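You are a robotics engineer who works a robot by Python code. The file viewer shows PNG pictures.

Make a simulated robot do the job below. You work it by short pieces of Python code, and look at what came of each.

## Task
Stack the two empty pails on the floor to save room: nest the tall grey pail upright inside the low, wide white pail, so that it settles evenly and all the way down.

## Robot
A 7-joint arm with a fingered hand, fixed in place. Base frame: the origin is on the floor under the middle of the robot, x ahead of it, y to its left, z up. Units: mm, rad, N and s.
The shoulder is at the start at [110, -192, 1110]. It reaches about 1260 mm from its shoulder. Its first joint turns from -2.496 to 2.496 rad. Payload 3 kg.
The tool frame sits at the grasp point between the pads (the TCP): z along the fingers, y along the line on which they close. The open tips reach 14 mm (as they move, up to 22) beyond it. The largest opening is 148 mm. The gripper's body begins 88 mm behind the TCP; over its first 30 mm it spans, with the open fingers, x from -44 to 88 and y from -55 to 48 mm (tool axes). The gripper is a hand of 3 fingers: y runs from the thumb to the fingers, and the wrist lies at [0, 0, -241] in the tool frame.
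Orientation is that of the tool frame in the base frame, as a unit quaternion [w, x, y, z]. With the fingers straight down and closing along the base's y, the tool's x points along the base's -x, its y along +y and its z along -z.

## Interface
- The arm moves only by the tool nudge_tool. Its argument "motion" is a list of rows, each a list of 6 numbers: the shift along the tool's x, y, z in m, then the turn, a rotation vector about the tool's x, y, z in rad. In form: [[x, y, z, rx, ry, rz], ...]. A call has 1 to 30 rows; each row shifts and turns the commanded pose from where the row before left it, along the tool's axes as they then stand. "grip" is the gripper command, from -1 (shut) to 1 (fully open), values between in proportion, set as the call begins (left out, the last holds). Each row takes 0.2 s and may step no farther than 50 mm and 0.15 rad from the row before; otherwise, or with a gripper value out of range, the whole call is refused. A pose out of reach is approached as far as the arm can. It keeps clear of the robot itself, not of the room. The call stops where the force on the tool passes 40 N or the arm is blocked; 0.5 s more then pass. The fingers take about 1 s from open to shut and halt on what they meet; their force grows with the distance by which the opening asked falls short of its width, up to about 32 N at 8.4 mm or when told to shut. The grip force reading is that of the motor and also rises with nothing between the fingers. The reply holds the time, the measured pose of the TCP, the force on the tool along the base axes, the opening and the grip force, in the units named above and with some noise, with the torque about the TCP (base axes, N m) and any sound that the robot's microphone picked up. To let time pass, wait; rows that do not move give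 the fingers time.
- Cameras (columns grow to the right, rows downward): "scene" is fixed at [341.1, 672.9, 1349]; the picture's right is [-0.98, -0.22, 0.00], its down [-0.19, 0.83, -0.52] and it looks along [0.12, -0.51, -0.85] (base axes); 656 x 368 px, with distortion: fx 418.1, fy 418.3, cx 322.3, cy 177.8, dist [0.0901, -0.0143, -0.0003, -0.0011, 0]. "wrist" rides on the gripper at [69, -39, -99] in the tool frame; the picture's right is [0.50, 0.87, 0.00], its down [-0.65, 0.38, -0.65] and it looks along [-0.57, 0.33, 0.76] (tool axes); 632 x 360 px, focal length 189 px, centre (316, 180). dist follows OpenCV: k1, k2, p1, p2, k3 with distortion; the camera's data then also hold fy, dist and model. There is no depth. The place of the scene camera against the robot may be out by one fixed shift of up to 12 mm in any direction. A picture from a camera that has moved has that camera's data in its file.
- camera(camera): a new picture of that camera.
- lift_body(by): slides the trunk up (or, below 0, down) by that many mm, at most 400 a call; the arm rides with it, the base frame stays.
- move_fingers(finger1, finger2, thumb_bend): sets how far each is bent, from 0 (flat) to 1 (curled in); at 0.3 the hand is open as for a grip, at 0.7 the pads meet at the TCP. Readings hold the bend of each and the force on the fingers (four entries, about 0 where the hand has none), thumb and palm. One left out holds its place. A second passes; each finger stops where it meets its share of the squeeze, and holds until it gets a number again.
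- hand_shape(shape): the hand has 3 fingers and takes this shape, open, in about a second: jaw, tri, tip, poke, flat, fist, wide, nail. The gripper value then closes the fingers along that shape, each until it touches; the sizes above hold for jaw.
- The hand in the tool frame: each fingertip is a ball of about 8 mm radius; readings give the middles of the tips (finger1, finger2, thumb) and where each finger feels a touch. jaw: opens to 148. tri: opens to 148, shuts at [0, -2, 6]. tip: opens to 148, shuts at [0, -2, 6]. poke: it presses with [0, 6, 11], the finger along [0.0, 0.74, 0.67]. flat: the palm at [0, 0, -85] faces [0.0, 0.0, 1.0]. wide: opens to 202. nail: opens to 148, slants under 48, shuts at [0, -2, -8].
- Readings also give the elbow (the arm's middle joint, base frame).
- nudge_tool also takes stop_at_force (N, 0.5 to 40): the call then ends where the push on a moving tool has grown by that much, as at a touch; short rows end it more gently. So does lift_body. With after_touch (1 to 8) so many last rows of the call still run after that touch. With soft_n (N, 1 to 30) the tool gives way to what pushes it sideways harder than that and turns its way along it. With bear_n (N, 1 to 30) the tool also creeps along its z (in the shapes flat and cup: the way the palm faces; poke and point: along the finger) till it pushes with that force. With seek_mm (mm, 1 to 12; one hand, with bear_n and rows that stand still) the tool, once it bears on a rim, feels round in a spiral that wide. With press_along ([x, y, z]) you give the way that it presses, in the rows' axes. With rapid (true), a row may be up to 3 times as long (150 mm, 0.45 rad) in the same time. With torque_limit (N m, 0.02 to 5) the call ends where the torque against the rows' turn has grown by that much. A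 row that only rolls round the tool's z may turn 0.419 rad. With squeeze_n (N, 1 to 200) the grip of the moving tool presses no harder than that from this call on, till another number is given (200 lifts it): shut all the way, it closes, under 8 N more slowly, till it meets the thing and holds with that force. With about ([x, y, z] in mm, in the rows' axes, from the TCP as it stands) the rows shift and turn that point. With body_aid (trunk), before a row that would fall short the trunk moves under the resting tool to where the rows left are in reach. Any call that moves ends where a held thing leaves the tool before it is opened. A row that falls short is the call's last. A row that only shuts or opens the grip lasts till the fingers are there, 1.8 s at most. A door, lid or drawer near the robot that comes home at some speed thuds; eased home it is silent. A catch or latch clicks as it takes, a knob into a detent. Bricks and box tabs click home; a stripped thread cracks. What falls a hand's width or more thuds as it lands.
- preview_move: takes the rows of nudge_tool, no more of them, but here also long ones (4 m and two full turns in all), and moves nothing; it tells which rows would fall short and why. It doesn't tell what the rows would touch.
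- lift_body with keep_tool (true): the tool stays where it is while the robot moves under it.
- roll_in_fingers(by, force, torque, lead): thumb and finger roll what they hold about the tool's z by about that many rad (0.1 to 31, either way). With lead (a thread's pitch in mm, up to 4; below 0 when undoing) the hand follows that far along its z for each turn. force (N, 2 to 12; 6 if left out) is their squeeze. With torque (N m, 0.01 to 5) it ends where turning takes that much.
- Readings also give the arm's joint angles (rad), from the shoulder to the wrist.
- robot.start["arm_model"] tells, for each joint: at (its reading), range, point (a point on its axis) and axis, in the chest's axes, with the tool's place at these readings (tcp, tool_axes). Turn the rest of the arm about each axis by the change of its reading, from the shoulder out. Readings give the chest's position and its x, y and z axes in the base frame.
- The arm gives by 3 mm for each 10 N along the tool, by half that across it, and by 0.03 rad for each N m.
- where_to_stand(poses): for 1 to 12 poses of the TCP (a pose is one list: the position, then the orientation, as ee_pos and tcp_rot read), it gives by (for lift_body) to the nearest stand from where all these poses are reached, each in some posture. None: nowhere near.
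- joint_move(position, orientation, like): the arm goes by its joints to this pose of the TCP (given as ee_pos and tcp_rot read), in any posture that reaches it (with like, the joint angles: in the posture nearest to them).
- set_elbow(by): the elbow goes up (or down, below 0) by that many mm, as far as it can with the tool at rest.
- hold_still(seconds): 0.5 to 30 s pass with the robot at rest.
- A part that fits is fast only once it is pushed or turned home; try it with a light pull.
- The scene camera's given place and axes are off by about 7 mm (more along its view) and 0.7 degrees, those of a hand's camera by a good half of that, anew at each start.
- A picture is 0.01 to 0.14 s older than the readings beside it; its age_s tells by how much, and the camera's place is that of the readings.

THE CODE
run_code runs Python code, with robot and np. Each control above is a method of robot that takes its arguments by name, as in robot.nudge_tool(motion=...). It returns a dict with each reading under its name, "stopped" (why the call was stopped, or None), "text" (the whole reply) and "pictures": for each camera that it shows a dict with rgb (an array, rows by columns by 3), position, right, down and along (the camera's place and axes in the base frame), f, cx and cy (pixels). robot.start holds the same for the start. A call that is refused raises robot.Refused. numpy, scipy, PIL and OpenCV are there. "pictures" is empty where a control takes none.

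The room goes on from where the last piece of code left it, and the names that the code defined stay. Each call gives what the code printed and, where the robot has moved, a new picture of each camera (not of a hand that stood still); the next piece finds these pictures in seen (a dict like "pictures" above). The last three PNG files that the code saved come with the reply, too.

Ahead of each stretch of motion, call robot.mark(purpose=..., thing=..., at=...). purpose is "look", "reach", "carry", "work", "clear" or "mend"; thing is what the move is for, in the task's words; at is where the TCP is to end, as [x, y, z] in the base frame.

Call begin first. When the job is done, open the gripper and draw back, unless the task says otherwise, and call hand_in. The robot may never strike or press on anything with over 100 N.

Request:
begin()

```text
The code runs in /workdir/runs/start0.
clock: 0.0
ee_pos: [440.7, -322.8, 388.2]
tcp_rot: [-0.001, 0.0, 1.0, 0.001]
wrist_force: [0.3, 0.6, -0.9]
wrist_torque: [-0.03, -0.01, 0.01]
opening: 147.8
gripper_force: 0.0
shape: jaw
bend: [0.3, 0.3, 0.3]
finger forces: [0.1, 0.0, 0.0, 0.1, 0.1, 0.0]
fingertips: [[71.5, 40.9, 6.3], [-70.6, 41.6, 6.6], [-0.2, -82.4, 5.5]]
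joint angles: [0.49, 0.003, 0.602, 0.641, 1.374, -0.628, -1.1]
elbow: [207.5, -439.7, 676.2]
trunk travel left (down, up): [-228.0, 662.0]
chest position: [-0.4, -2.6, 1025.2]
chest axes: [[1.0, 0.0002, -0.0006], [-0.0002, 1.0, 0.0019], [0.0006, -0.0019, 1.0]]
at 0 s; pictures: scene, wrist
```

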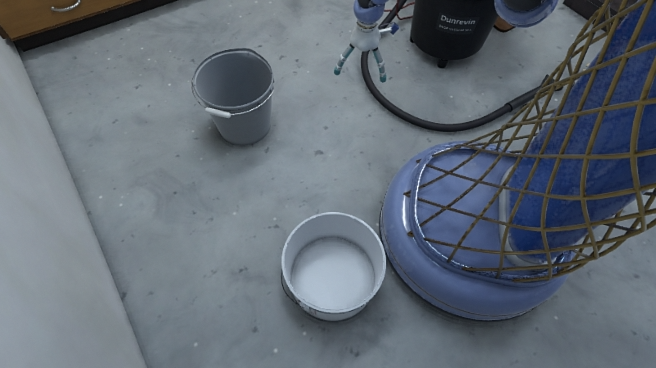

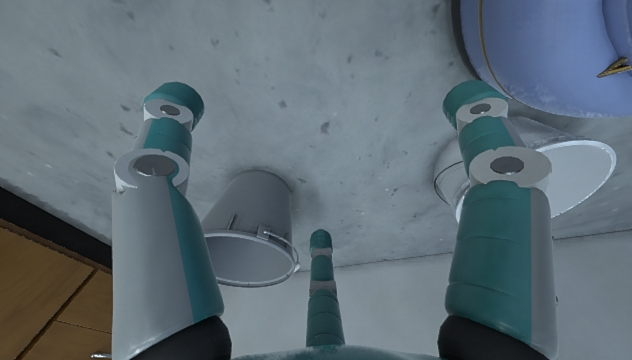

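```python
from PIL import Image
import cv2, json
s=robot.start
print(s.keys())
print(s['text'])
for k,v in s['pictures'].items():
    print(k,{a:b for a,b in v.items() if a!='rgb'})
print(s['arm_model'])
sc=s['pictures']['scene']['rgb']; wr=s['pictures']['wrist']['rgb']
def crop(im,x0,y0,x1,y1,k,name):
    Image.fromarray(im[y0:y1,x0:x1]).resize(((x1-x0)*k,(y1-y0)*k),Image.BICUBIC).save(name)
crop(sc,175,35,295,155,8,'a.png')
crop(sc,265,200,405,335,7,'b.png')
crop(wr,180,150,340,310,6,'c.png')
```

```text
dict_keys(['stopped', 'text', 'clock', 'ee_pos', 'tcp_rot', 'wrist_force', 'wrist_torque', 'opening', 'gripper_force', 'shape', 'bend', 'finger forces', 'fingertips', 'joint angles', 'elbow', 'trunk travel left (down, up)', 'chest position', 'chest axes', 'pictures', 'arm_model'])
clock: 0.0
ee_pos: [440.7, -322.8, 388.2]
tcp_rot: [-0.001, 0.0, 1.0, 0.001]
wrist_force: [0.3, 0.6, -0.9]
wrist_torque: [-0.03, -0.01, 0.01]
opening: 147.8
gripper_force: 0.0
shape: jaw
bend: [0.3, 0.3, 0.3]
finger forces: [0.1, 0.0, 0.0, 0.1, 0.1, 0.0]
fingertips: [[71.5, 40.9, 6.3], [-70.6, 41.6, 6.6], [-0.2, -82.4, 5.5]]
joint angles: [0.49, 0.003, 0.602, 0.641, 1.374, -0.628, -1.1]
elbow: [207.5, -439.7, 676.2]
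trunk travel left (down, up): [-228.0, 662.0]
chest position: [-0.4, -2.6, 1025.2]
chest axes: [[1.0, 0.0002, -0.0006], [-0.0002, 1.0, 0.0019], [0.0006, -0.0019, 1.0]]
scene {'position': array([ 341.1,  672.9, 1349. ]), 'right': array([-0.9755, -0.2201,  0.    ]), 'down': array([-0.1875,  0.8313, -0.5233]), 'along': array([ 0.1152, -0.5105, -0.8521]), 'f': 418.1, 'cx': 322.3, 'cy': 177.8, 'fy': 418.3, 'dist': array([ 0.0901, -0.0143, -0.0003, -0.0011,  0.    ]), 'model': 'radial', 'age_s': 0.126}
wrist {'position': array([ 372.2, -361.7,  487.4]), 'right': array([-5.008e-01,  8.656e-01,  3.000e-04]), 'down': array([0.6556, 0.379 , 0.6531]), 'along': array([ 0.5652,  0.3273, -0.7572]), 'f': 188.9, 'cx': 316.0, 'cy': 180.0, 'age_s': 0.109}
{'at': [0.49061, 0.00384, 0.60179, 0.64054, 1.3727, -0.62779, -1.09956], 'range': [[-2.46091, 2.46091], [-0.41888, 0.64577], [-0.62832, 0.62832], [-0.29671, 0.64577], [-2.86234, 2.86234], [-0.68068, 0.68068], [-3.00197, 3.00197]], 'point': [[109.4, -189.9, 85.5], [110.3, -190.8, -158.6], [90.7, -231.6, -303.6], [205.3, -439.7, -350.6], [272.7, -405.3, -326.3], [439.2, -320.6, -394.7], [439.1, -320.8, -454.7]], 'axis': [[0.0006, -0.0019, -1.0], [-1.4133, -2.6462, 0.0041], [-1.764, 0.9421, -0.0263], [-0.7172, -1.2387, 3.7351], [0.8477, 0.4331, 0.3064], [1.3627, -2.6726, 0.0075], [-0.0001, -0.0028, -1.0]], 'slides': [False, False, False, False, False, False, False], 'tcp': [439.1, -321.3, -635.4], 'tool_axes': [[-1.0, -0.0003, 0.0001], [-0.0003, 1.0, -0.0028], [-0.0001, -0.0028, -1.0]]}
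at 0 s; pictures: a.png, b.png, c.png
```

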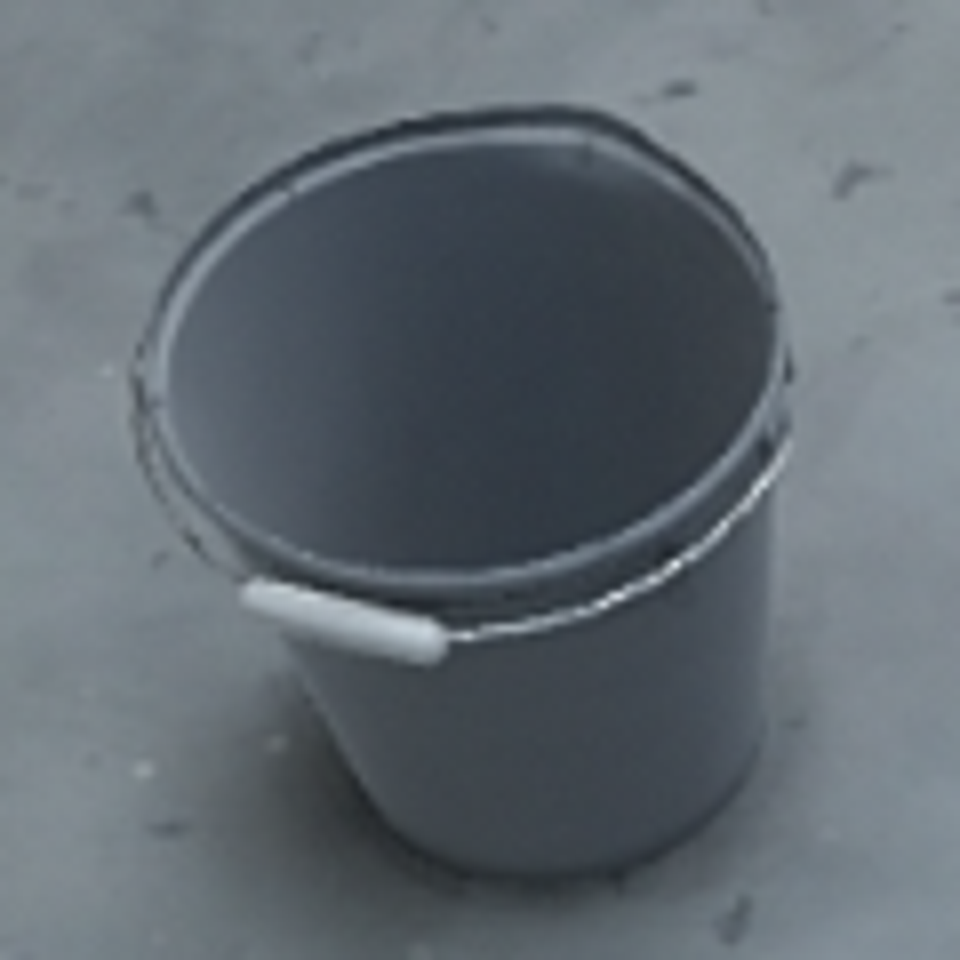

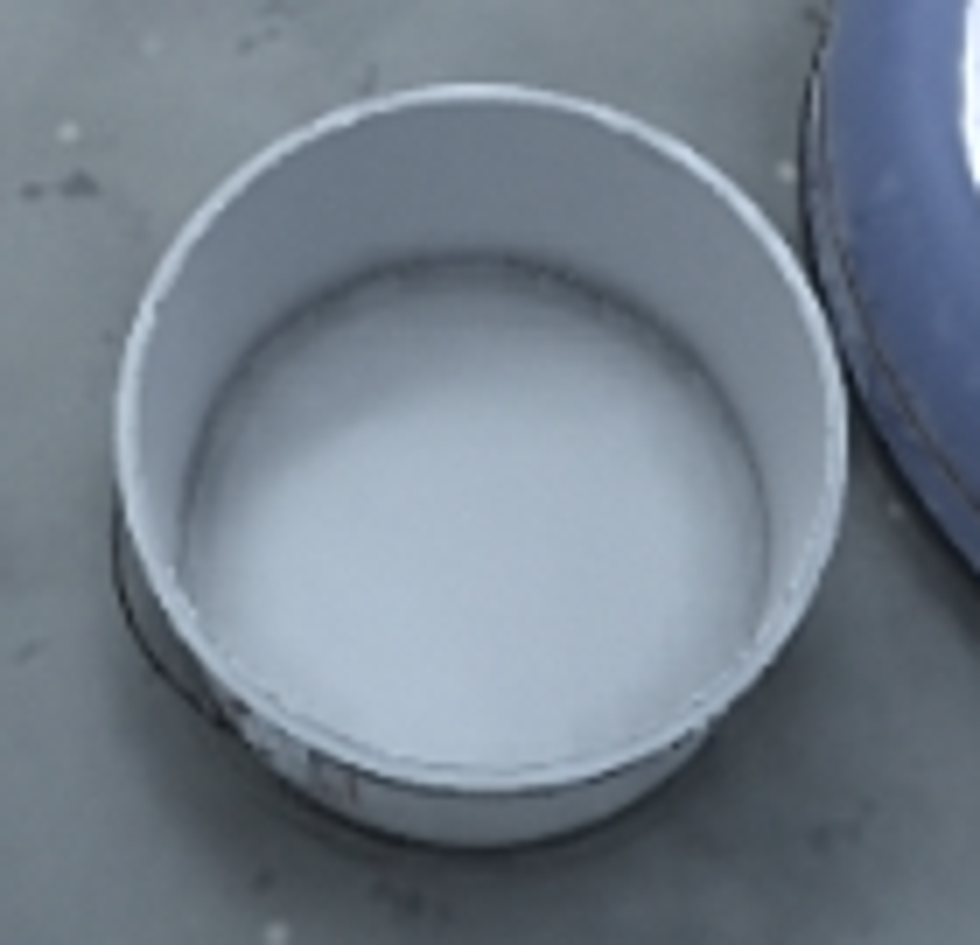

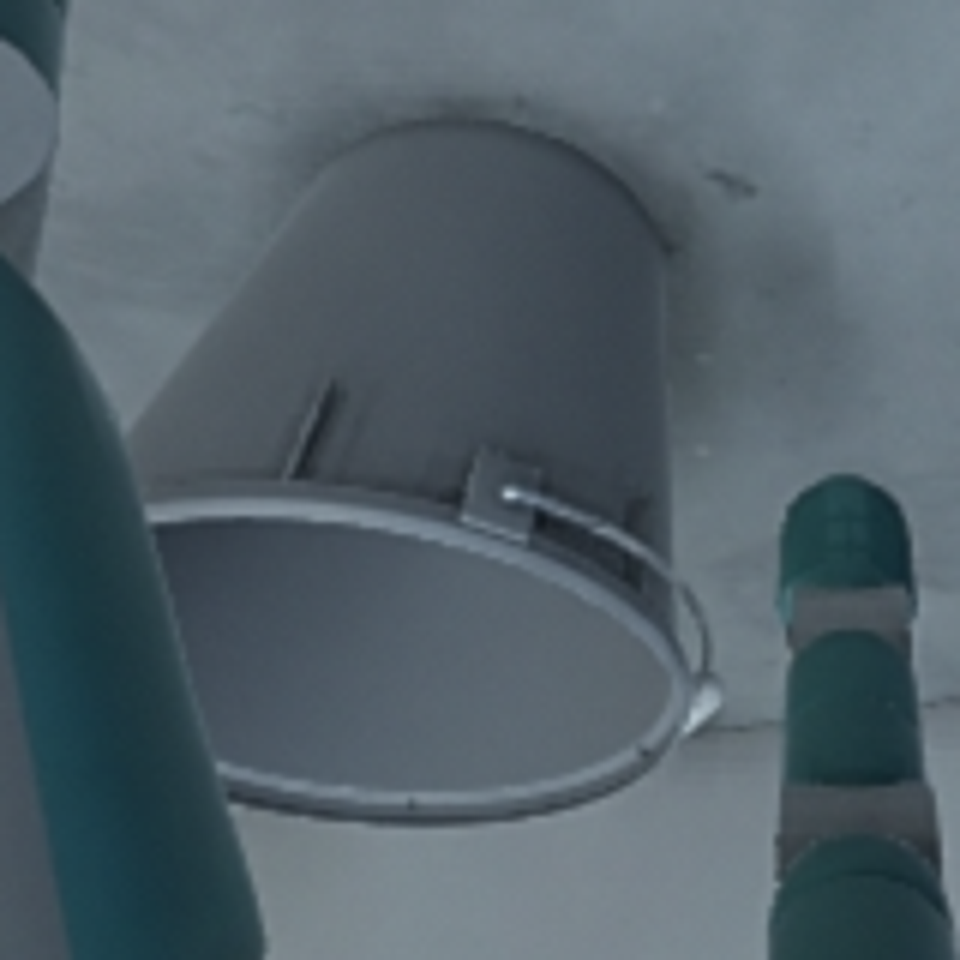

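```python
from scipy.optimize import least_squares
from scipy.spatial.transform import Rotation as Rot
def proj(c,P):
    P=np.atleast_2d(P)-c['position']
    x=P@c['right']/(P@c['along']); y=P@c['down']/(P@c['along'])
    if 'dist' in c:
        k1,k2,p1,p2,k3=c['dist']; r2=x*x+y*y; q=1+k1*r2+k2*r2*r2+k3*r2**3
        x,y=x*q+2*p1*x*y+p2*(r2+2*x*x), y*q+p1*(r2+2*y*y)+2*p2*x*y
    return np.c_[c['cx']+c['f']*x, c['cy']+c.get('fy',c['f'])*y]
def ray(c,uv):
    uv=np.atleast_2d(np.array(uv,float))
    K=np.array([[c['f'],0,c['cx']],[0,c.get('fy',c['f']),c['cy']],[0,0,1]])
    n=cv2.undistortPoints(uv.reshape(-1,1,2),K,np.array(c.get('dist',np.zeros(5)),float)).reshape(-1,2)
    return n[:,:1]*c['right']+n[:,1:]*c['down']+c['along']
def onz(c,uv,z):
    d=ray(c,uv); return c['position']+d*((z-c['position'][2])/d[:,2])[:,None]
def circ(x,y,z,r,n=720):
    t=np.linspace(0,2*np.pi,n); return np.c_[x+r*np.cos(t),y+r*np.sin(t),np.full(n,z)]
def fitc(P):
    A=np.c_[2*P[:,0],2*P[:,1],np.ones(len(P))]; b=(P[:,:2]**2).sum(1)
    x=np.linalg.lstsq(A,b,rcond=None)[0]; r=np.sqrt(x[2]+x[0]**2+x[1]**2)
    return x[0],x[1],r,np.std(np.hypot(P[:,0]-x[0],P[:,1]-x[1]))
S0=s['pictures']['scene']; W0=s['pictures']['wrist']
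def un(p,x0,y0,k): return np.array(p,float)/k+[x0,y0]-0.5
g_rim_s=un([(158,370),(175,310),(225,240),(300,183),(400,143),(480,132),(700,200),(755,265),(783,340),(765,410),(700,487),(600,552),(520,576),(440,580),(340,565),(250,525),(185,460)],175,35,8)
g_bot_s=un([(385,820),(440,858),(540,878),(620,866),(700,825),(755,765)],175,35,8)
g_rim_w=un([(160,513),(260,505),(360,513),(460,540),(560,585),(640,640),(682,695),(655,745),(560,787),(420,803),(300,792),(230,773)],180,150,6)
g_bot_w=un([(340,155),(400,126),(460,118),(540,135),(610,180),(660,240)],180,150,6)
w_rim_s=un([(125,420),(150,310),(230,190),(340,117),(470,90),(600,115),(720,185),(800,290),(838,420),(815,560),(740,680),(620,760),(480,784),(350,760),(230,680),(150,560)],265,200,7)
w_in_s=un([(183,540),(205,420),(280,315),(370,268),(470,256),(580,280),(690,355),(750,450),(768,540)],265,200,7)
w_bot_s=un([(300,795),(380,832),(480,848),(580,830),(660,790)],265,200,7)
print('grey bottom',fitc(onz(S0,g_bot_s,0)),fitc(onz(W0,g_bot_w,0)))
for z in range(180,320,15): print(z,np.round(fitc(onz(S0,g_rim_s,z)),1),np.round(fitc(onz(W0,g_rim_w,z)),1))
print('white bottom',fitc(onz(S0,w_in_s,5)),fitc(onz(S0,w_bot_s,0)))
for z in range(100,220,15): print(z,np.round(fitc(onz(S0,w_rim_s,z)),1))
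crop(wr,420,100,632,240,5,'c.png')
Image.fromarray(sc).resize((1640,920),Image.BICUBIC).save('a.png')
```

```text
grey bottom (np.float64(892.7779070836986), np.float64(-323.32367558966916), np.float64(108.53844136746129), np.float64(0.28513692113097366)) (np.float64(887.7410444833948), np.float64(-293.8925594942508), np.float64(104.95414755547085), np.float64(1.420416598214911))
180 [ 926.2 -387.7  144.3    1.5] [1062.8 -265.9  176.     4.3]
195 [ 918.6 -374.1  142.4    1.5] [1029.1 -270.6  167.4    4.1]
210 [ 911.1 -360.5  140.6    1.5] [ 995.4 -275.3  158.8    3.9]
225 [ 903.6 -346.9  138.7    1.4] [ 961.7 -279.9  150.3    3.7]
240 [ 896.1 -333.3  136.9    1.4] [ 928.  -284.6  141.7    3.4]
255 [ 888.6 -319.7  135.     1.4] [ 894.3 -289.3  133.1    3.2]
270 [ 881.1 -306.1  133.2    1.4] [ 860.6 -294.   124.5    3. ]
285 [ 873.6 -292.4  131.3    1.4] [ 826.9 -298.6  115.9    2.8]
300 [ 866.1 -278.8  129.5    1.4] [ 793.2 -303.3  107.3    2.6]
315 [ 858.6 -265.2  127.6    1.3] [ 759.5 -308.    98.7    2.4]
white bottom (np.float64(409.7537258784813), np.float64(225.1085467407307), np.float64(137.44829038265945), np.float64(1.5721720300766067)) (np.float64(410.53449560130724), np.float64(219.0394122486618), np.float64(149.4830566436321), np.float64(0.1756826997399251))
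100 [411.5 206.3 159.3   0.9]
115 [410.7 211.9 157.4   0.9]
130 [409.8 217.5 155.5   0.9]
145 [409.  223.1 153.6   0.9]
160 [408.2 228.7 151.7   0.9]
175 [407.3 234.3 149.8   0.9]
190 [406.5 239.9 147.8   0.9]
205 [405.6 245.5 145.9   0.8]
at 0 s; pictures: c.png, a.png
```

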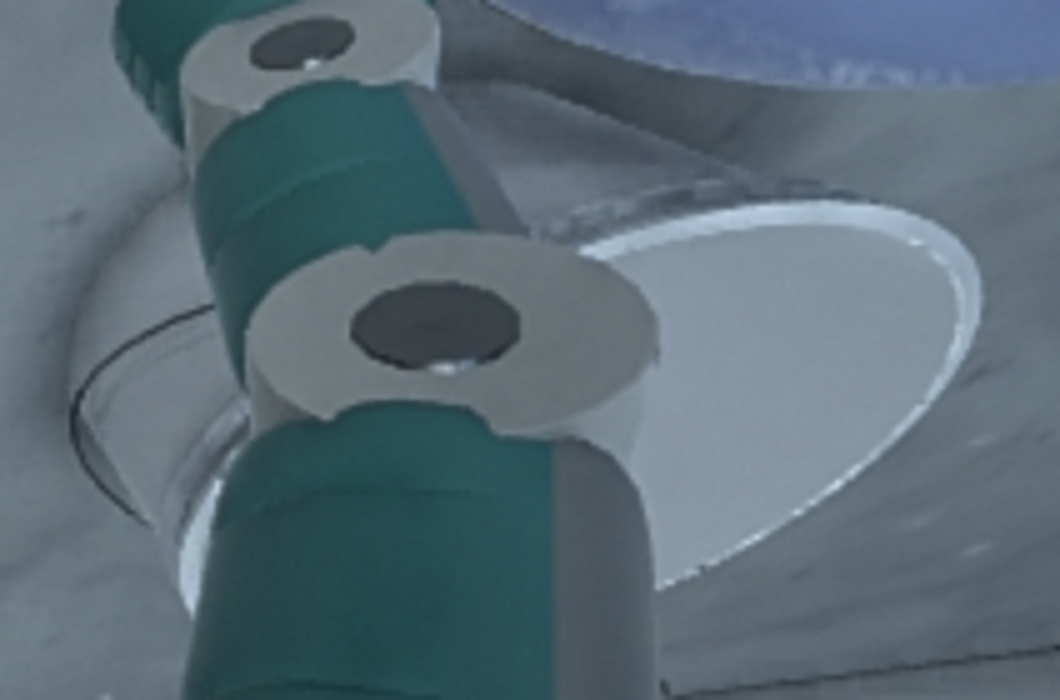

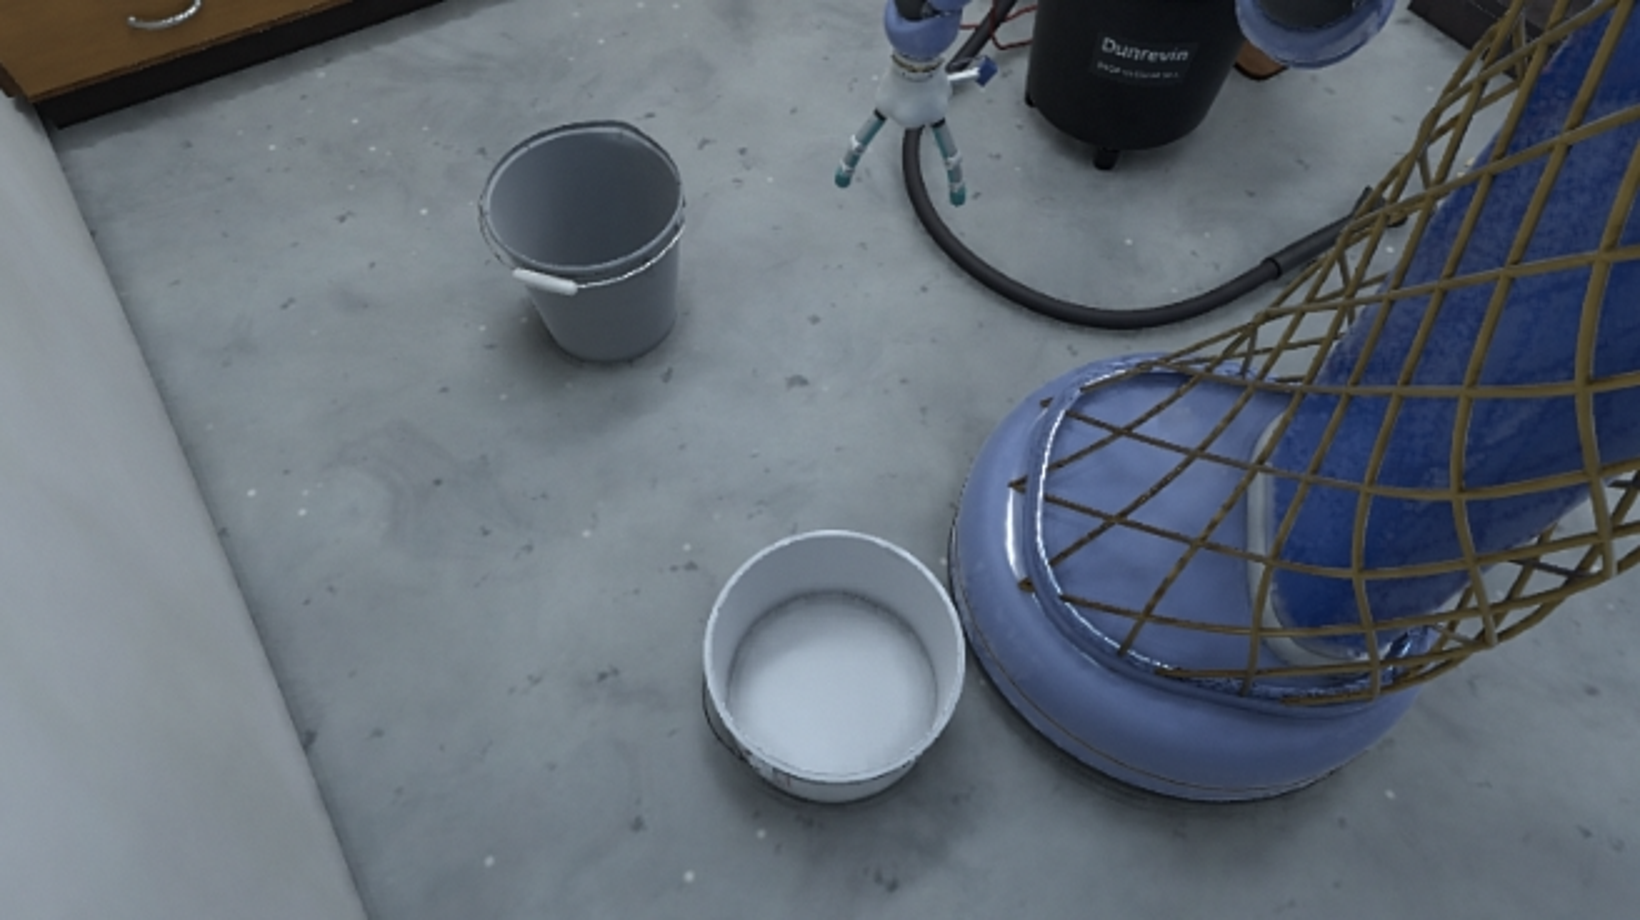

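```python
def hitcone(c,uv,cx,cy,rb,rt,h,off=0):
    d=ray(c,uv)[0]; t=np.linspace(50,2500,10000); P=c['position']+t[:,None]*d
    g=np.hypot(P[:,0]-cx,P[:,1]-cy)-(rb+(rt-rb)*P[:,2]/h+off)
    i=np.argmax(g<0) if (g<0).any() else np.argmin(g)
    p=P[i]; return np.round(p), round(np.degrees(np.arctan2(p[1]-cy,p[0]-cx))%360)
for n,p,o in [('rib top',(292,478),4),('rib bot',(335,385),4),('lug pivot',(512,493),14),('lug top',(495,530),12),('lug bot',(510,455),12),('rib2 bot',(640,500),4)]:
    print(n,hitcone(W0,un([p],180,150,6),890,-292,105,130,256,o))
for n,p,z in [('spout',(590,108),255),('gripL',(245,592),225),('gripR',(445,645),225),('lugL',(138,385),235),('lugR',(785,440),235)]:
    q=onz(S0,un([p],175,35,8),z)[0]; print(n,q.round(), np.degrees(np.arctan2(q[1]+322,q[0]-890))%360, np.hypot(q[1]+322,q[0]-890))
def Rq(q): return Rot.from_quat([q[1],q[2],q[3],q[0]]).as_matrix()
R0=Rq(s['tcp_rot']); p0=np.array(s['ee_pos'])
tips=p0+np.array(s['fingertips'])@R0.T
print('tips scene',proj(S0,tips)); print('tips wrist',proj(W0,tips))
# thumb joints in tool frame: side face x=+10
Ct=dict(position=(W0['position']-p0)@R0,right=W0['right']@R0,down=W0['down']@R0,along=W0['along']@R0,f=W0['f'],cx=316,cy=180)
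for uv,x in [((152,165),11),((168,110),10)]:
    d=ray(Ct,uv)[0]; print(Ct['position']+d*(x-Ct['position'][0])/d[0])
crop(sc,320,0,410,95,10,'a.png')
crop(wr,80,60,280,360,3,'b.png')
```

```text
rib top (array([ 771., -352.,  245.]), 207)
rib bot (array([ 776., -350.,  199.]), 207)
lug pivot (array([ 748., -278.,  240.]), 174)
lug top (array([ 748., -281.,  257.]), 175)
lug bot (array([ 752., -281.,  222.]), 175)
rib2 bot (array([ 790., -212.,  198.]), 141)
spout [ 884. -477.  255.] 267.8796796797151 155.15505280829098
gripL [ 952. -186.  225.] 65.39570319254547 149.182134288231
gripR [ 859. -178.  225.] 102.19788870548005 147.47447075549763
lugL [1035. -281.  235.] 15.655537051409068 150.63485759007094
lugR [ 746. -316.  235.] 177.6758138575884 144.16227189043698
tips scene [[380.74108678  83.99262949]
 [336.1601448   77.08380244]
 [364.85229662  53.18031055]]
tips wrist [[444.00075416 106.56692448]
 [316.00599835 233.63741609]
 [185.07840102 107.45508974]]
[ 11.         -66.40480186 -50.13316152]
[ 10.         -79.10976401 -17.47336291]
at 0 s; pictures: a.png, b.png
```

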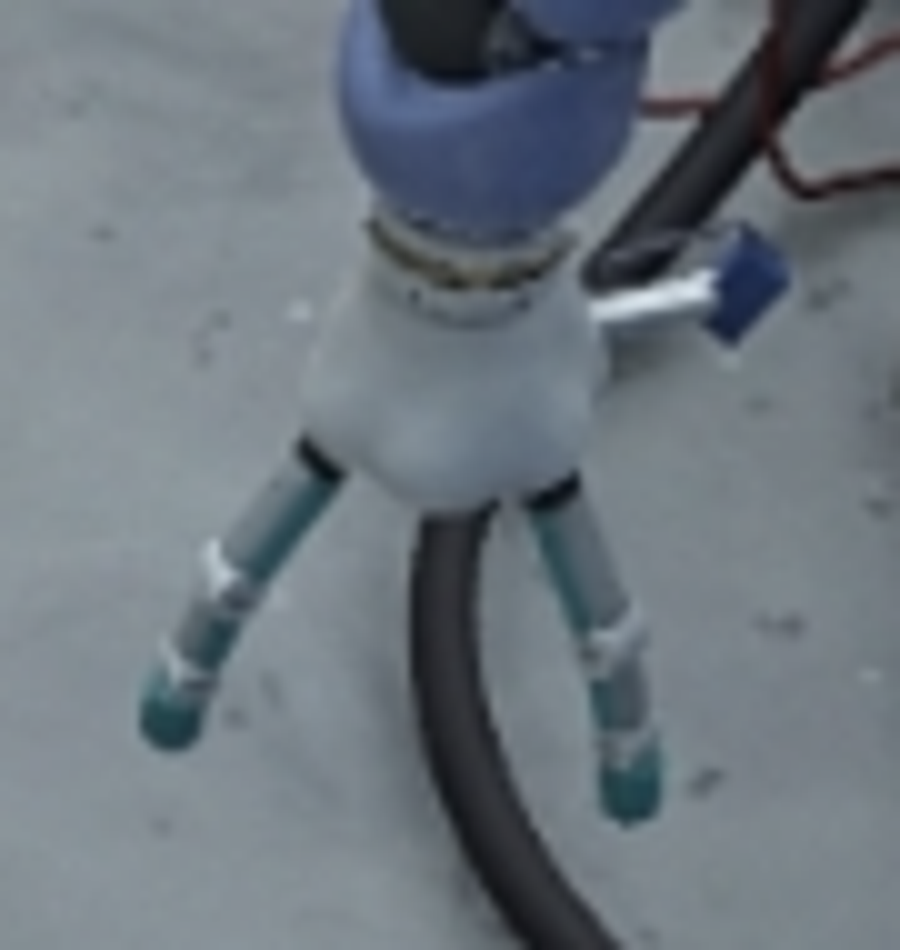

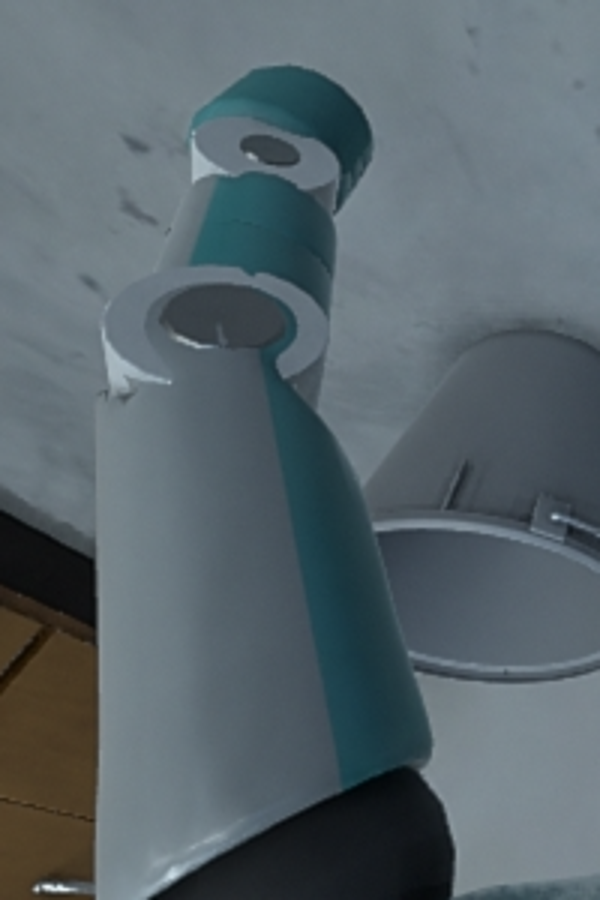

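```python
from scipy.spatial.transform import Slerp
def adj(c,rv,t):
    R=Rot.from_rotvec(rv).as_matrix(); d=dict(c)
    for k in ('right','down','along'): d[k]=R@c[k]
    d['position']=c['position']+t; return d
def cres(c,uv,x,y,z,r):
    # pixel distance of points to projected circle
    P=onz(c,uv,z); a=np.arctan2(P[:,1]-y,P[:,0]-x); out=[]
    for ai,u in zip(a,uv):
        t=ai+np.linspace(-.3,.3,61); Q=proj(c,np.c_[x+r*np.cos(t),y+r*np.sin(t),np.full(61,z)])
        i=np.clip(np.argmin(((Q-u)**2).sum(1)),1,59); T=Q[i+1]-Q[i-1]; T/=np.linalg.norm(T)
        e=u-Q[i]; out.append(e[0]*T[1]-e[1]*T[0])
    return np.array(out)
w_rim_w=un([(590,250),(680,223),(800,210),(900,222),(955,255),(968,305),(940,385),(860,470),(760,540),(670,582),(190,560),(205,500)],420,100,5)
tip_obs=np.array([[382.5,79.2],[336.6,71.5]])
def f(p):
    S=adj(S0,p[0:3],p[3:6]); W=adj(W0,p[6:9],p[9:12])
    gx,gy,gh,gr,gb,wx,wy,wh,wr_,wi,wb=p[12:]
    return np.r_[cres(S,g_rim_s,gx,gy,gh,gr)/.6,cres(S,g_bot_s,gx,gy,0,gb)/.6,cres(W,g_rim_w,gx,gy,gh,gr)/.6,cres(W,g_bot_w,gx,gy,0,gb)/.6,
      cres(S,w_rim_s,wx,wy,wh,wr_)/.5,cres(S,w_in_s,wx,wy,5,wi)/1,cres(S,w_bot_s,wx,wy,0,wb)/1,cres(W,w_rim_w,wx,wy,wh,wr_)/.6,
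      ((proj(S,tips[:2])-tip_obs)/.6).ravel(),p[0:3]/.008,p[3:6]/7,p[6:9]/.005,p[9:12]/3]
r=least_squares(f,np.r_[np.zeros(12),888,-295,255,133,105,406,244,160,152,138,145],x_scale=np.r_[[.01]*3,[5]*3,[.01]*3,[5]*14],diff_step=None)
print(np.round(r.x,3),np.sqrt(np.mean(r.fun**2))); print(np.sqrt(np.diag(np.linalg.inv(r.jac.T@r.jac))).round(3))
cal=r.x.copy(); S1=adj(S0,cal[:3],cal[3:6])
print('base edge',onz(S1,[(380,215),(385,190),(395,262),(430,300),(490,321),(540,305)],20).round())
def Rgrasp(phi,tilt):
    o=np.array([np.cos(np.radians(phi)),np.sin(np.radians(phi)),0]); t=np.radians(tilt)
    z=-o*np.sin(t)+np.array([0,0,-np.cos(t)]); y=-o*np.cos(t)+np.array([0,0,np.sin(t)])
    return np.c_[np.cross(y,z),y,z]
def qR(R):
    q=Rot.from_matrix(R).as_quat(); return [q[3],q[0],q[1],q[2]]
def rows_from(pa,Ra,poses):
    out=[]
    for p,R in poses:
        out.append([float(v) for v in np.r_[Ra.T@(p-pa)/1000,Rot.from_matrix(Ra.T@R).as_rotvec()]]); pa,Ra=p,R
    return out
def az(phi): return np.array([np.cos(np.radians(phi)),np.sin(np.radians(phi)),0])
G=np.array([cal[12],cal[13],0]); Wc=np.array([cal[17],cal[18],0])
for phi2 in (270,290,310):
    poses=[(G+az(230)*122+[0,0,320],Rgrasp(230,14)),(G+az(230)*122+[0,0,202],Rgrasp(230,14)),(G+az(230)*122+[0,0,420],Rgrasp(230,14)),(Wc+az(phi2)*122+[0,0,420],Rgrasp(phi2,14)),(Wc+az(phi2)*122+[0,0,205],Rgrasp(phi2,14))]
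    print(phi2,robot.preview_move(motion=rows_from(p0,R0,poses))['text'])
```

```text
[ 8.00000e-03  5.00000e-03  5.00000e-03  5.51000e-01  5.14600e+00
  1.78000e-01 -1.00000e-03 -2.00000e-03 -1.00000e-03 -8.01000e-01
  7.26000e-01 -5.60900e+00  8.83336e+02 -2.92388e+02  2.56063e+02
  1.32680e+02  1.04172e+02  4.04476e+02  2.45446e+02  1.59207e+02
  1.50815e+02  1.38108e+02  1.40899e+02] 0.8273213803081881
[4.000e-03 4.000e-03 4.000e-03 4.887e+00 5.868e+00 5.463e+00 3.000e-03
 3.000e-03 4.000e-03 1.997e+00 2.237e+00 2.067e+00 2.661e+00 3.004e+00
 2.049e+00 8.180e-01 1.979e+00 2.700e+00 2.970e+00 2.791e+00 7.520e-01
 1.313e+00 1.837e+00]
base edge [[ 286.    1.   20.]
 [ 283. -103.   20.]
 [ 211.  159.   20.]
 [  89.  256.   20.]
 [ -91.  275.   20.]
 [-236.  190.   20.]]
270 every row is in reach
fingertips at the last pose, as now bent (base frame): [[332.0, 165.0, 209.0], [474.0, 165.0, 209.0], [403.0, 45.0, 179.0]]
290 every row is in reach
fingertips at the last pose, as now bent (base frame): [[364.0, 145.0, 209.0], [498.0, 194.0, 209.0], [472.0, 57.0, 179.0]]
310 every row is in reach
fingertips at the last pose, as now bent (base frame): [[401.0, 138.0, 209.0], [510.0, 229.0, 209.0], [532.0, 92.0, 179.0]]
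at 0 s; pictures: scene, wrist
```

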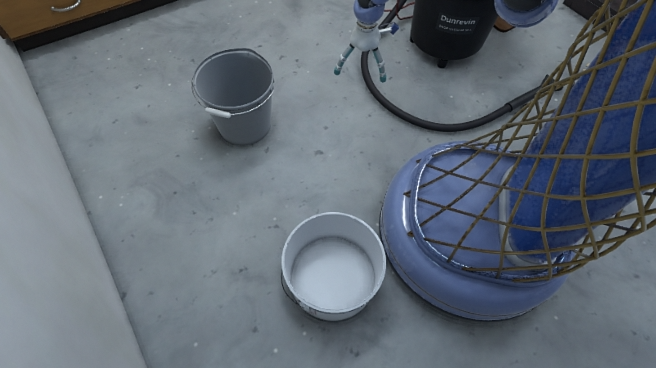

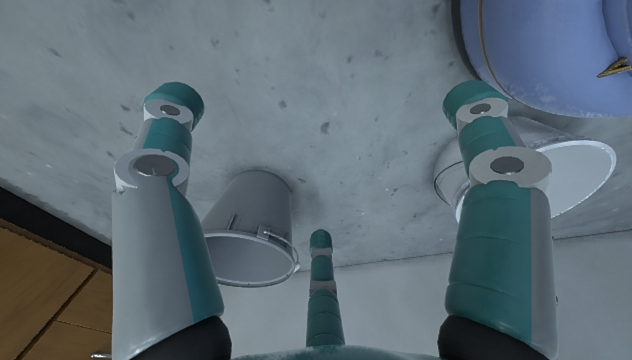

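```python
from scipy.interpolate import CubicSpline, PchipInterpolator
last=s
def pose(r=None):
    r=r or last; return np.array(r['ee_pos'],float),Rq(r['tcp_rot'])
def ease(n): 
    t=np.arange(1,n+1)/n; return 0.5-0.5*np.cos(np.pi*t)
def path(pts,Rb,n,start=None):
    pa,Ra=start or pose(); P=np.array([pa]+list(pts),float)
    d=np.r_[0,np.cumsum(np.linalg.norm(np.diff(P,axis=0),axis=1))]; d=d/d[-1]
    sp=PchipInterpolator(d,P); rv=Rot.from_matrix(Ra.T@Rb).as_rotvec()
    return rows_from(pa,Ra,[(sp(u),Ra@Rot.from_rotvec(rv*u).as_matrix()) for u in ease(n)])
def run(rows,**k):
    global last
    a=np.array(rows); print('rows',len(a),'max step',np.linalg.norm(a[:,:3],axis=1).max().round(4),np.linalg.norm(a[:,3:],axis=1).max().round(3))
    last=robot.nudge_tool(motion=rows,**k); print(last['text']); return last
pre=G+az(230)*120+[0,0,310]
robot.mark(purpose='reach',thing='tall grey pail',at=[float(v) for v in pre])
run(path([[690,-366,365],pre],Rgrasp(230,14),14),grip=0.1)
```

```text
rows 14 max step 0.042 0.082
clock: 4.2
ee_pos: [804.5, -384.1, 309.8]
tcp_rot: [0.044, 0.339, 0.933, 0.113]
wrist_force: [0.5, 0.5, 0.4]
wrist_torque: [0.0, 0.0, -0.01]
opening: 80.7
gripper_force: 0.0
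shape: jaw
bend: [0.48, 0.48, 0.48]
finger forces: [0.0, 0.0, 0.0, 0.1, 0.0, 0.0]
fingertips: [[42.2, 23.5, 6.3], [-41.8, 24.7, 5.9], [0.5, -48.7, 6.3]]
joint angles: [-0.255, 0.251, 0.407, 0.145, 0.791, -0.485, -1.292]
elbow: [516.7, -351.3, 656.5]
joints allow a turn about the tool's z of: [4.712, -1.745]
trunk travel left (down, up): [-228.0, 662.0]
chest position: [2.8, -1.5, 1021.8]
chest axes: [[1.0, 0.0, -0.0018], [0.0, 1.0, 0.0018], [0.0018, -0.0018, 1.0]]
at 4 s; pictures: scene, wrist
```

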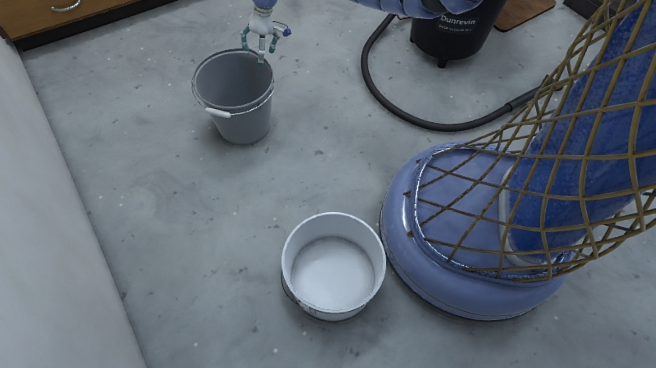

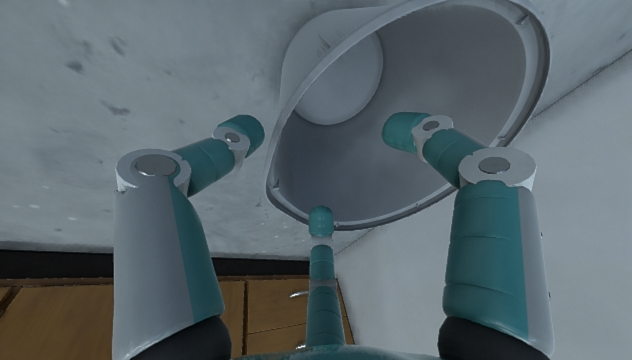

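```python
W2=seen['wrist']; S2=seen['scene']; r2=last
def overlay(c,curves,k,name,box=None):
    im=cv2.resize(c['rgb'],None,fx=k,fy=k,interpolation=cv2.INTER_CUBIC)
    for P,col in curves:
        P=np.atleast_2d(P); ok=((P-c['position'])@c['along'])>5
        for u in (proj(c,P[ok])+0.5)*k:
            if abs(u).max()<1e4: cv2.circle(im,(int(u[0]),int(u[1])),1,col,-1)
    if box: im=im[box[1]*k:box[3]*k,box[0]*k:box[2]*k]
    Image.fromarray(im).save(name)
overlay(W2,[(circ(*G[:2],256,132.7,120),(255,0,0)),(circ(*G[:2],0,104,60),(0,255,0))],4,'a.png',(200,0,580,260))
crop(W2['rgb'],200,0,580,260,4,'b.png')
crop(S2['rgb'],180,0,310,150,7,'c.png')
for uv,x in [((154,165),11),((231,136),10)]:
    d=ray(Ct,uv)[0]; print(Ct['position']+d*(x-Ct['position'][0])/d[0])
```

```text
[ 11.         -66.00035639 -49.85639424]
[ 10.         -52.67696815 -15.82849816]
at 4 s; pictures: a.png, b.png, c.png
```

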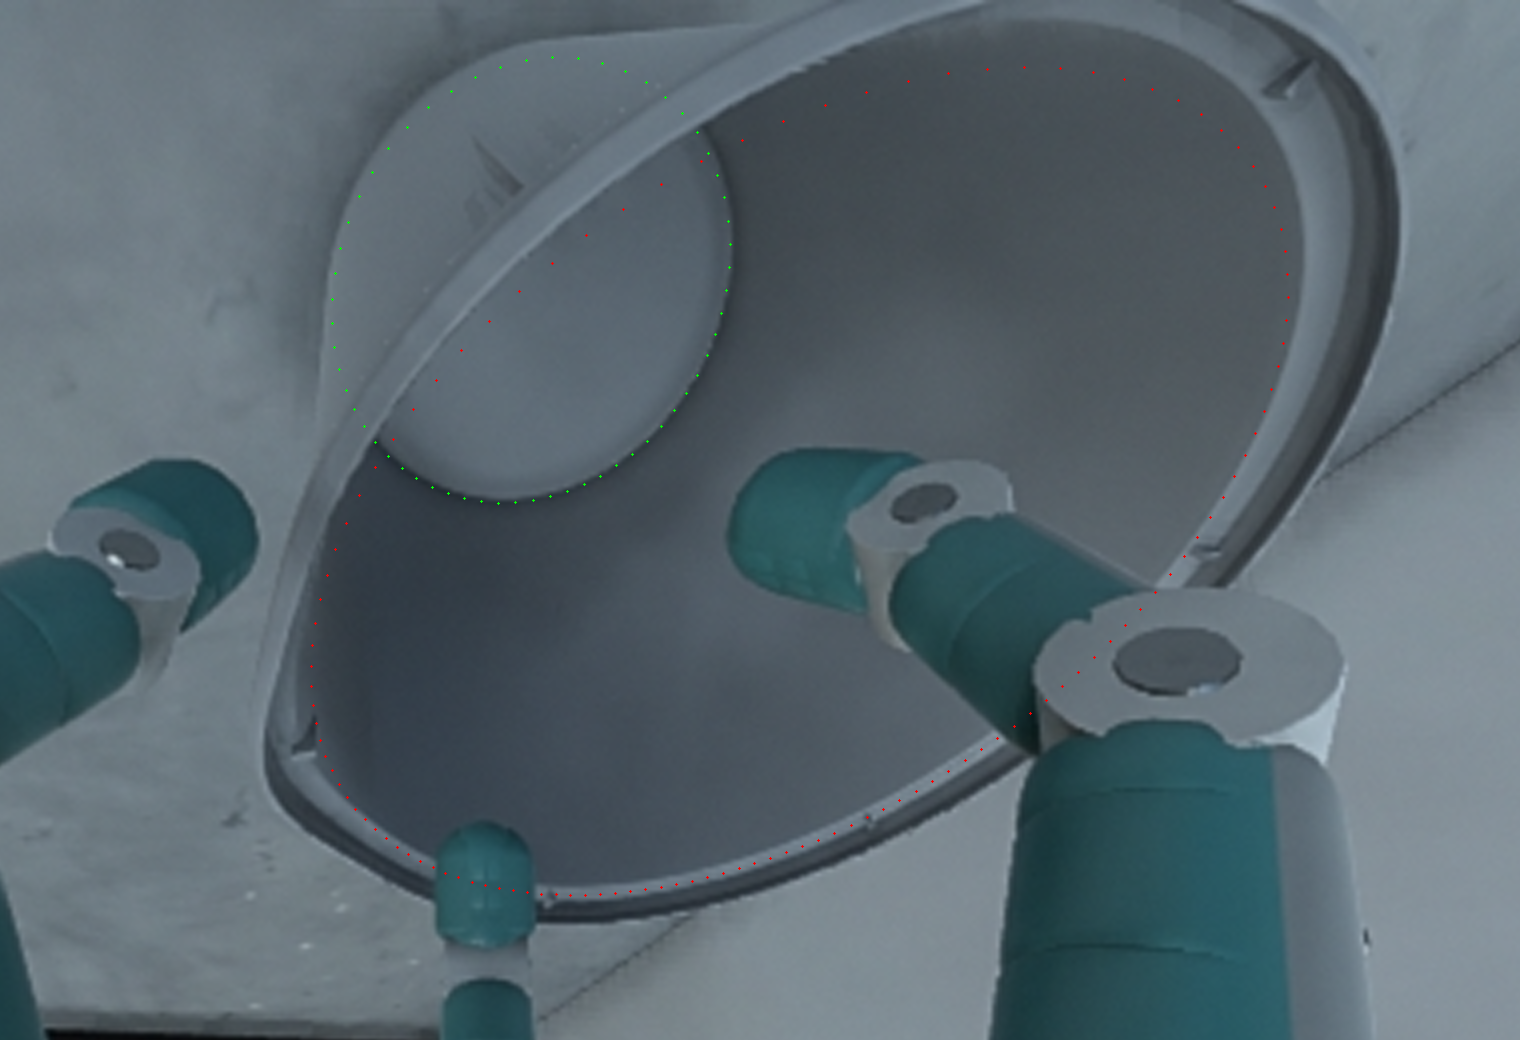

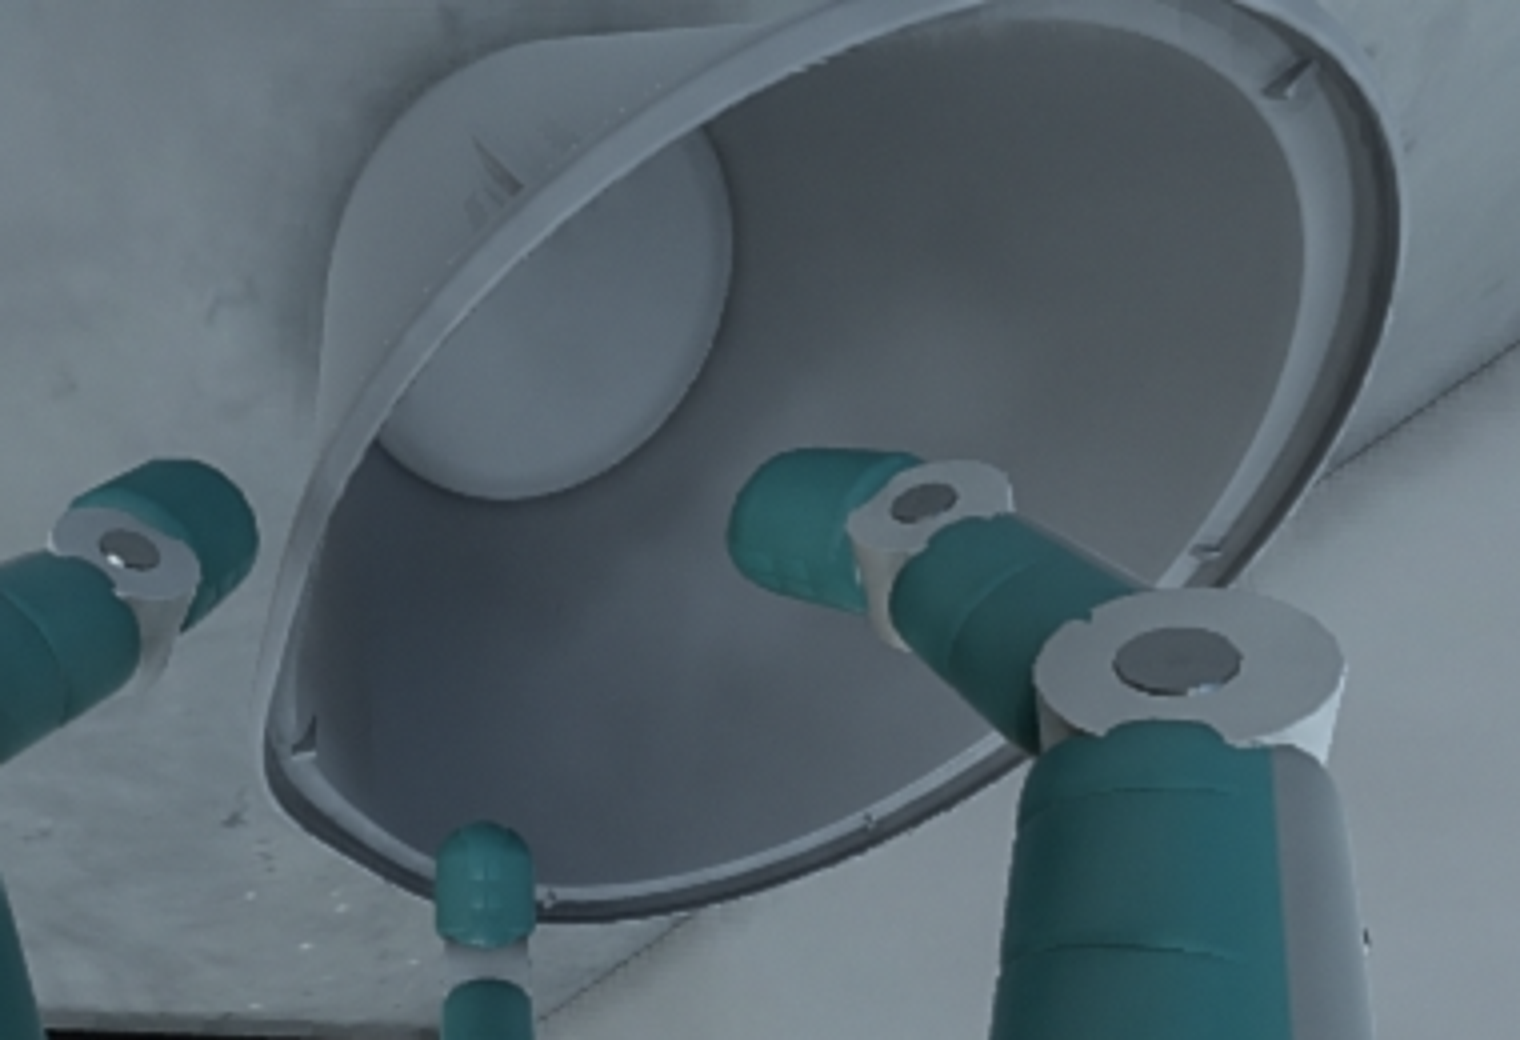

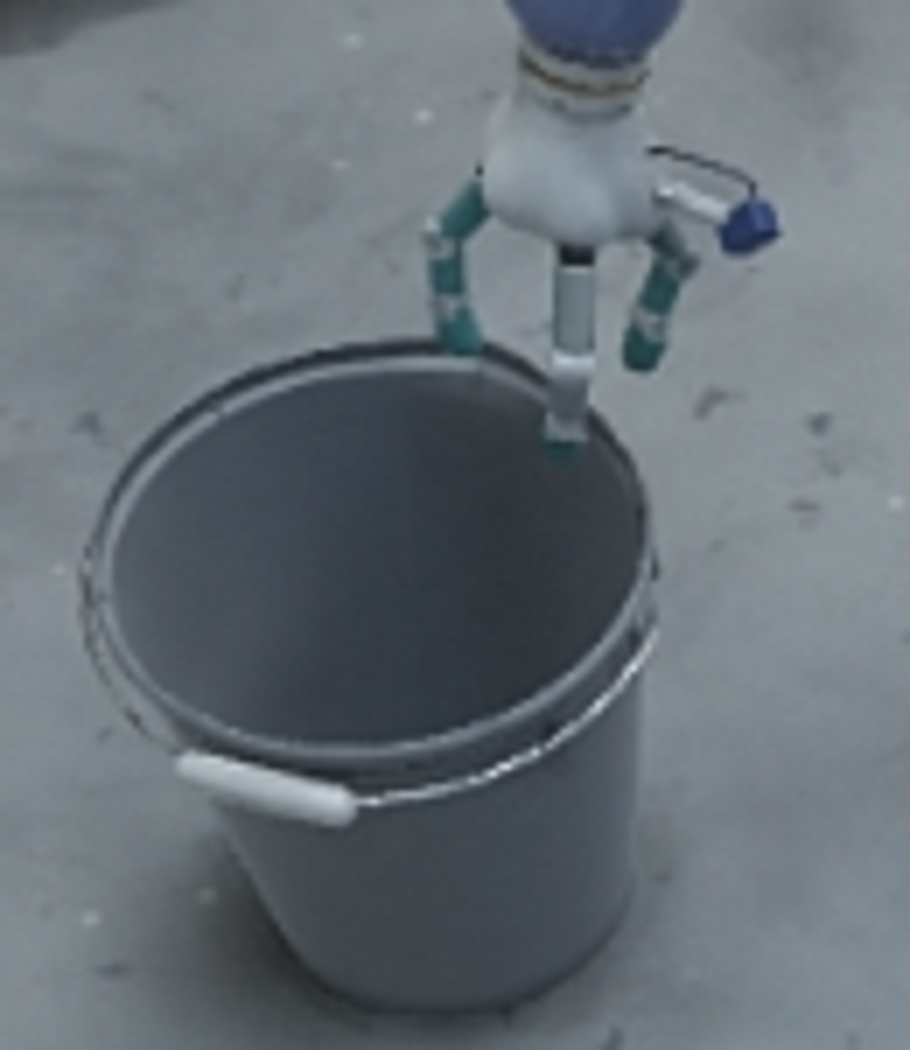

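```python
led_w2=un([(1000,20),(1100,22),(1200,58),(1270,125),(1302,220),(1298,320),(1265,420),(1215,510),(1160,580),(990,735),(900,792),(800,842),(700,872),(600,886),(420,850),(360,802),(320,750)],200,0,4)
lip_w2=un([(1330,45),(1380,110),(1400,210),(1385,330),(1340,440),(1280,525),(1230,585),(1020,770),(900,840),(800,880),(700,908),(600,921)],200,0,4)
lipn_w2=un([(500,282),(600,195),(700,125),(800,72),(900,30)],200,0,4)
lipo_w2=un([(450,280),(550,180),(650,108),(750,45),(830,5)],200,0,4)
bot_w2=un([(330,260),(360,175),(420,100),(500,52)],200,0,4)
boti_w2=un([(380,445),(440,487),(510,501),(600,478),(680,405),(725,310),(733,230),(712,140)],200,0,4)
led_s=un([(168,370),(185,310),(232,247),(305,192),(400,152),(480,141),(700,208),(750,270),(775,335)],175,35,8)
lip_s=un([(160,310),(215,225),(300,158),(400,118),(180,465),(250,528),(340,568),(440,582),(520,578),(600,554),(700,490),(765,412)],175,35,8)
lip_w0=un([(160,513),(260,505),(360,513),(460,540),(560,585),(640,640),(650,765),(560,808),(420,824),(300,813)],180,150,6)
led_w0=un([(640,738),(560,777),(420,793),(300,783),(230,764)],180,150,6)
tips2=pose()[0]+np.array(last['fingertips'])@pose()[1].T
tip_obs2=un([(560,443),(462,337),(642,352)],180,0,7)
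def adjw(c,rv,t):
    B=np.c_[c['right'],c['down'],c['along']]; return adj(c,B@rv,B@t)
def f2(p):
    S=adj(S0,p[0:3],p[3:6]); W=adjw(W0,p[6:9],p[9:12]); Wb=adjw(W2,p[6:9],p[9:12])
    gx,gy,h1,r1,h2,r2_,gb,gbi,wx,wy,wh,wr_,wi,wb=p[12:]
    return np.r_[cres(S,led_s,gx,gy,h1,r1)/.6,cres(S,lip_s,gx,gy,h2,r2_)/.6,cres(S,g_bot_s,gx,gy,0,gb)/.6,
      cres(W,lip_w0,gx,gy,h2,r2_)/.8,cres(W,led_w0,gx,gy,h1,r1)/.6,cres(W,g_bot_w,gx,gy,0,gb)/.6,
      cres(Wb,led_w2,gx,gy,h1,r1)/.6,cres(Wb,lip_w2,gx,gy,h2,r2_)/1,cres(Wb,lipn_w2,gx,gy,h2,r2_-1)/1.5,cres(Wb,bot_w2,gx,gy,0,gb)/.6,cres(Wb,boti_w2,gx,gy,5,gbi)/.6,
      cres(S,w_rim_s,wx,wy,wh,wr_)/.5,cres(S,w_in_s,wx,wy,5,wi)/1,cres(S,w_bot_s,wx,wy,0,wb)/1,cres(W,w_rim_w,wx,wy,wh,wr_)/.6,
      ((proj(S,tips[:2])-tip_obs)/.6).ravel(),((proj(S,tips2)-tip_obs2)/.6).ravel(),p[0:3]/.008,p[3:6]/7,p[6:9]/.005,p[9:12]/3]
r=least_squares(f2,np.r_[cal[:12],883,-292,255,130,265,138,104,102,404,245,159,151,138,141],x_scale=np.r_[[.01]*3,[5]*3,[.01]*3,[5]*17])
np.set_printoptions(suppress=True,linewidth=160)
print(np.round(r.x,3),np.sqrt(np.mean(r.fun**2))); print(np.sqrt(np.diag(np.linalg.inv(r.jac.T@r.jac))).round(3))
cal=r.x.copy(); S1=adj(S0,cal[:3],cal[3:6]); Wb=adjw(W2,cal[6:9],cal[9:12])
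gx,gy,h1,r1,h2,r2_,gb=cal[12:19]
overlay(Wb,[(circ(gx,gy,h1,r1,160),(255,0,0)),(circ(gx,gy,h2,r2_,160),(255,255,0)),(circ(gx,gy,0,gb,60),(0,255,0))],4,'a.png',(200,0,580,260))
for n,p,z in [('spout',(268,765),h2),('spout notch',(305,752),h1),('notch',(1280,95),h1),('notch',(1205,550),h1),('notch',(868,822),h1),('notch',(545,898),h1),('spout start',(335,470),h2)]:
    q=onz(Wb,un([p],200,0,4),z)[0]; print(n,q.round(), np.degrees(np.arctan2(q[1]-gy,q[0]-gx))%360, np.hypot(q[1]-gy,q[0]-gx))
print('rib',hitcone(Wb,un([(475,140)],200,0,4),gx,gy,gb,r1+2,h1,2))
for t in tips2: print(t.round(),np.hypot(t[0]-gx,t[1]-gy),np.degrees(np.arctan2(t[1]-gy,t[0]-gx))%360)
```

```text
[   0.011    0.007    0.       5.764   -5.005   -4.125    0.002    0.003   -0.002   -3.683   -3.428    8.265  878.553 -295.035  248.238  131.269  261.787
  136.555  102.646  100.937  405.355  240.428  158.811  150.173  137.242  140.613] 0.7055613072071445
[0.003 0.003 0.003 4.278 4.87  4.568 0.002 0.002 0.002 1.409 1.139 1.259 1.216 1.317 1.232 0.528 1.201 0.525 0.7   0.718 2.077 2.401 1.598 0.582 1.24  1.646]
spout [ 859. -437.  262.] 262.1354314382195 143.38025869150857
spout notch [ 873. -431.  248.] 267.6528233732345 136.13294390316742
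notch [ 770. -217.  248.] 144.2800222640288 134.26711893645077
notch [ 890. -156.  248.] 85.32452877952556 139.2610772399256
notch [1006. -233.  248.] 26.071470302759284 142.12575008512349
notch [ 996. -371.  248.] 326.86587523221493 139.68545503102976
spout start [ 786. -398.  262.] 228.22405547723707 138.49568486081108
rib (array([ 765., -348.,  167.]), 205)
[ 788. -338.  309.] 100.56708565385865 205.5117567744815
[ 853. -391.  310.] 99.8249826302626 255.07663488614062
[ 775. -419.  292.] 161.5804511755328 230.04949125279785
at 4 s; pictures: a.png
```

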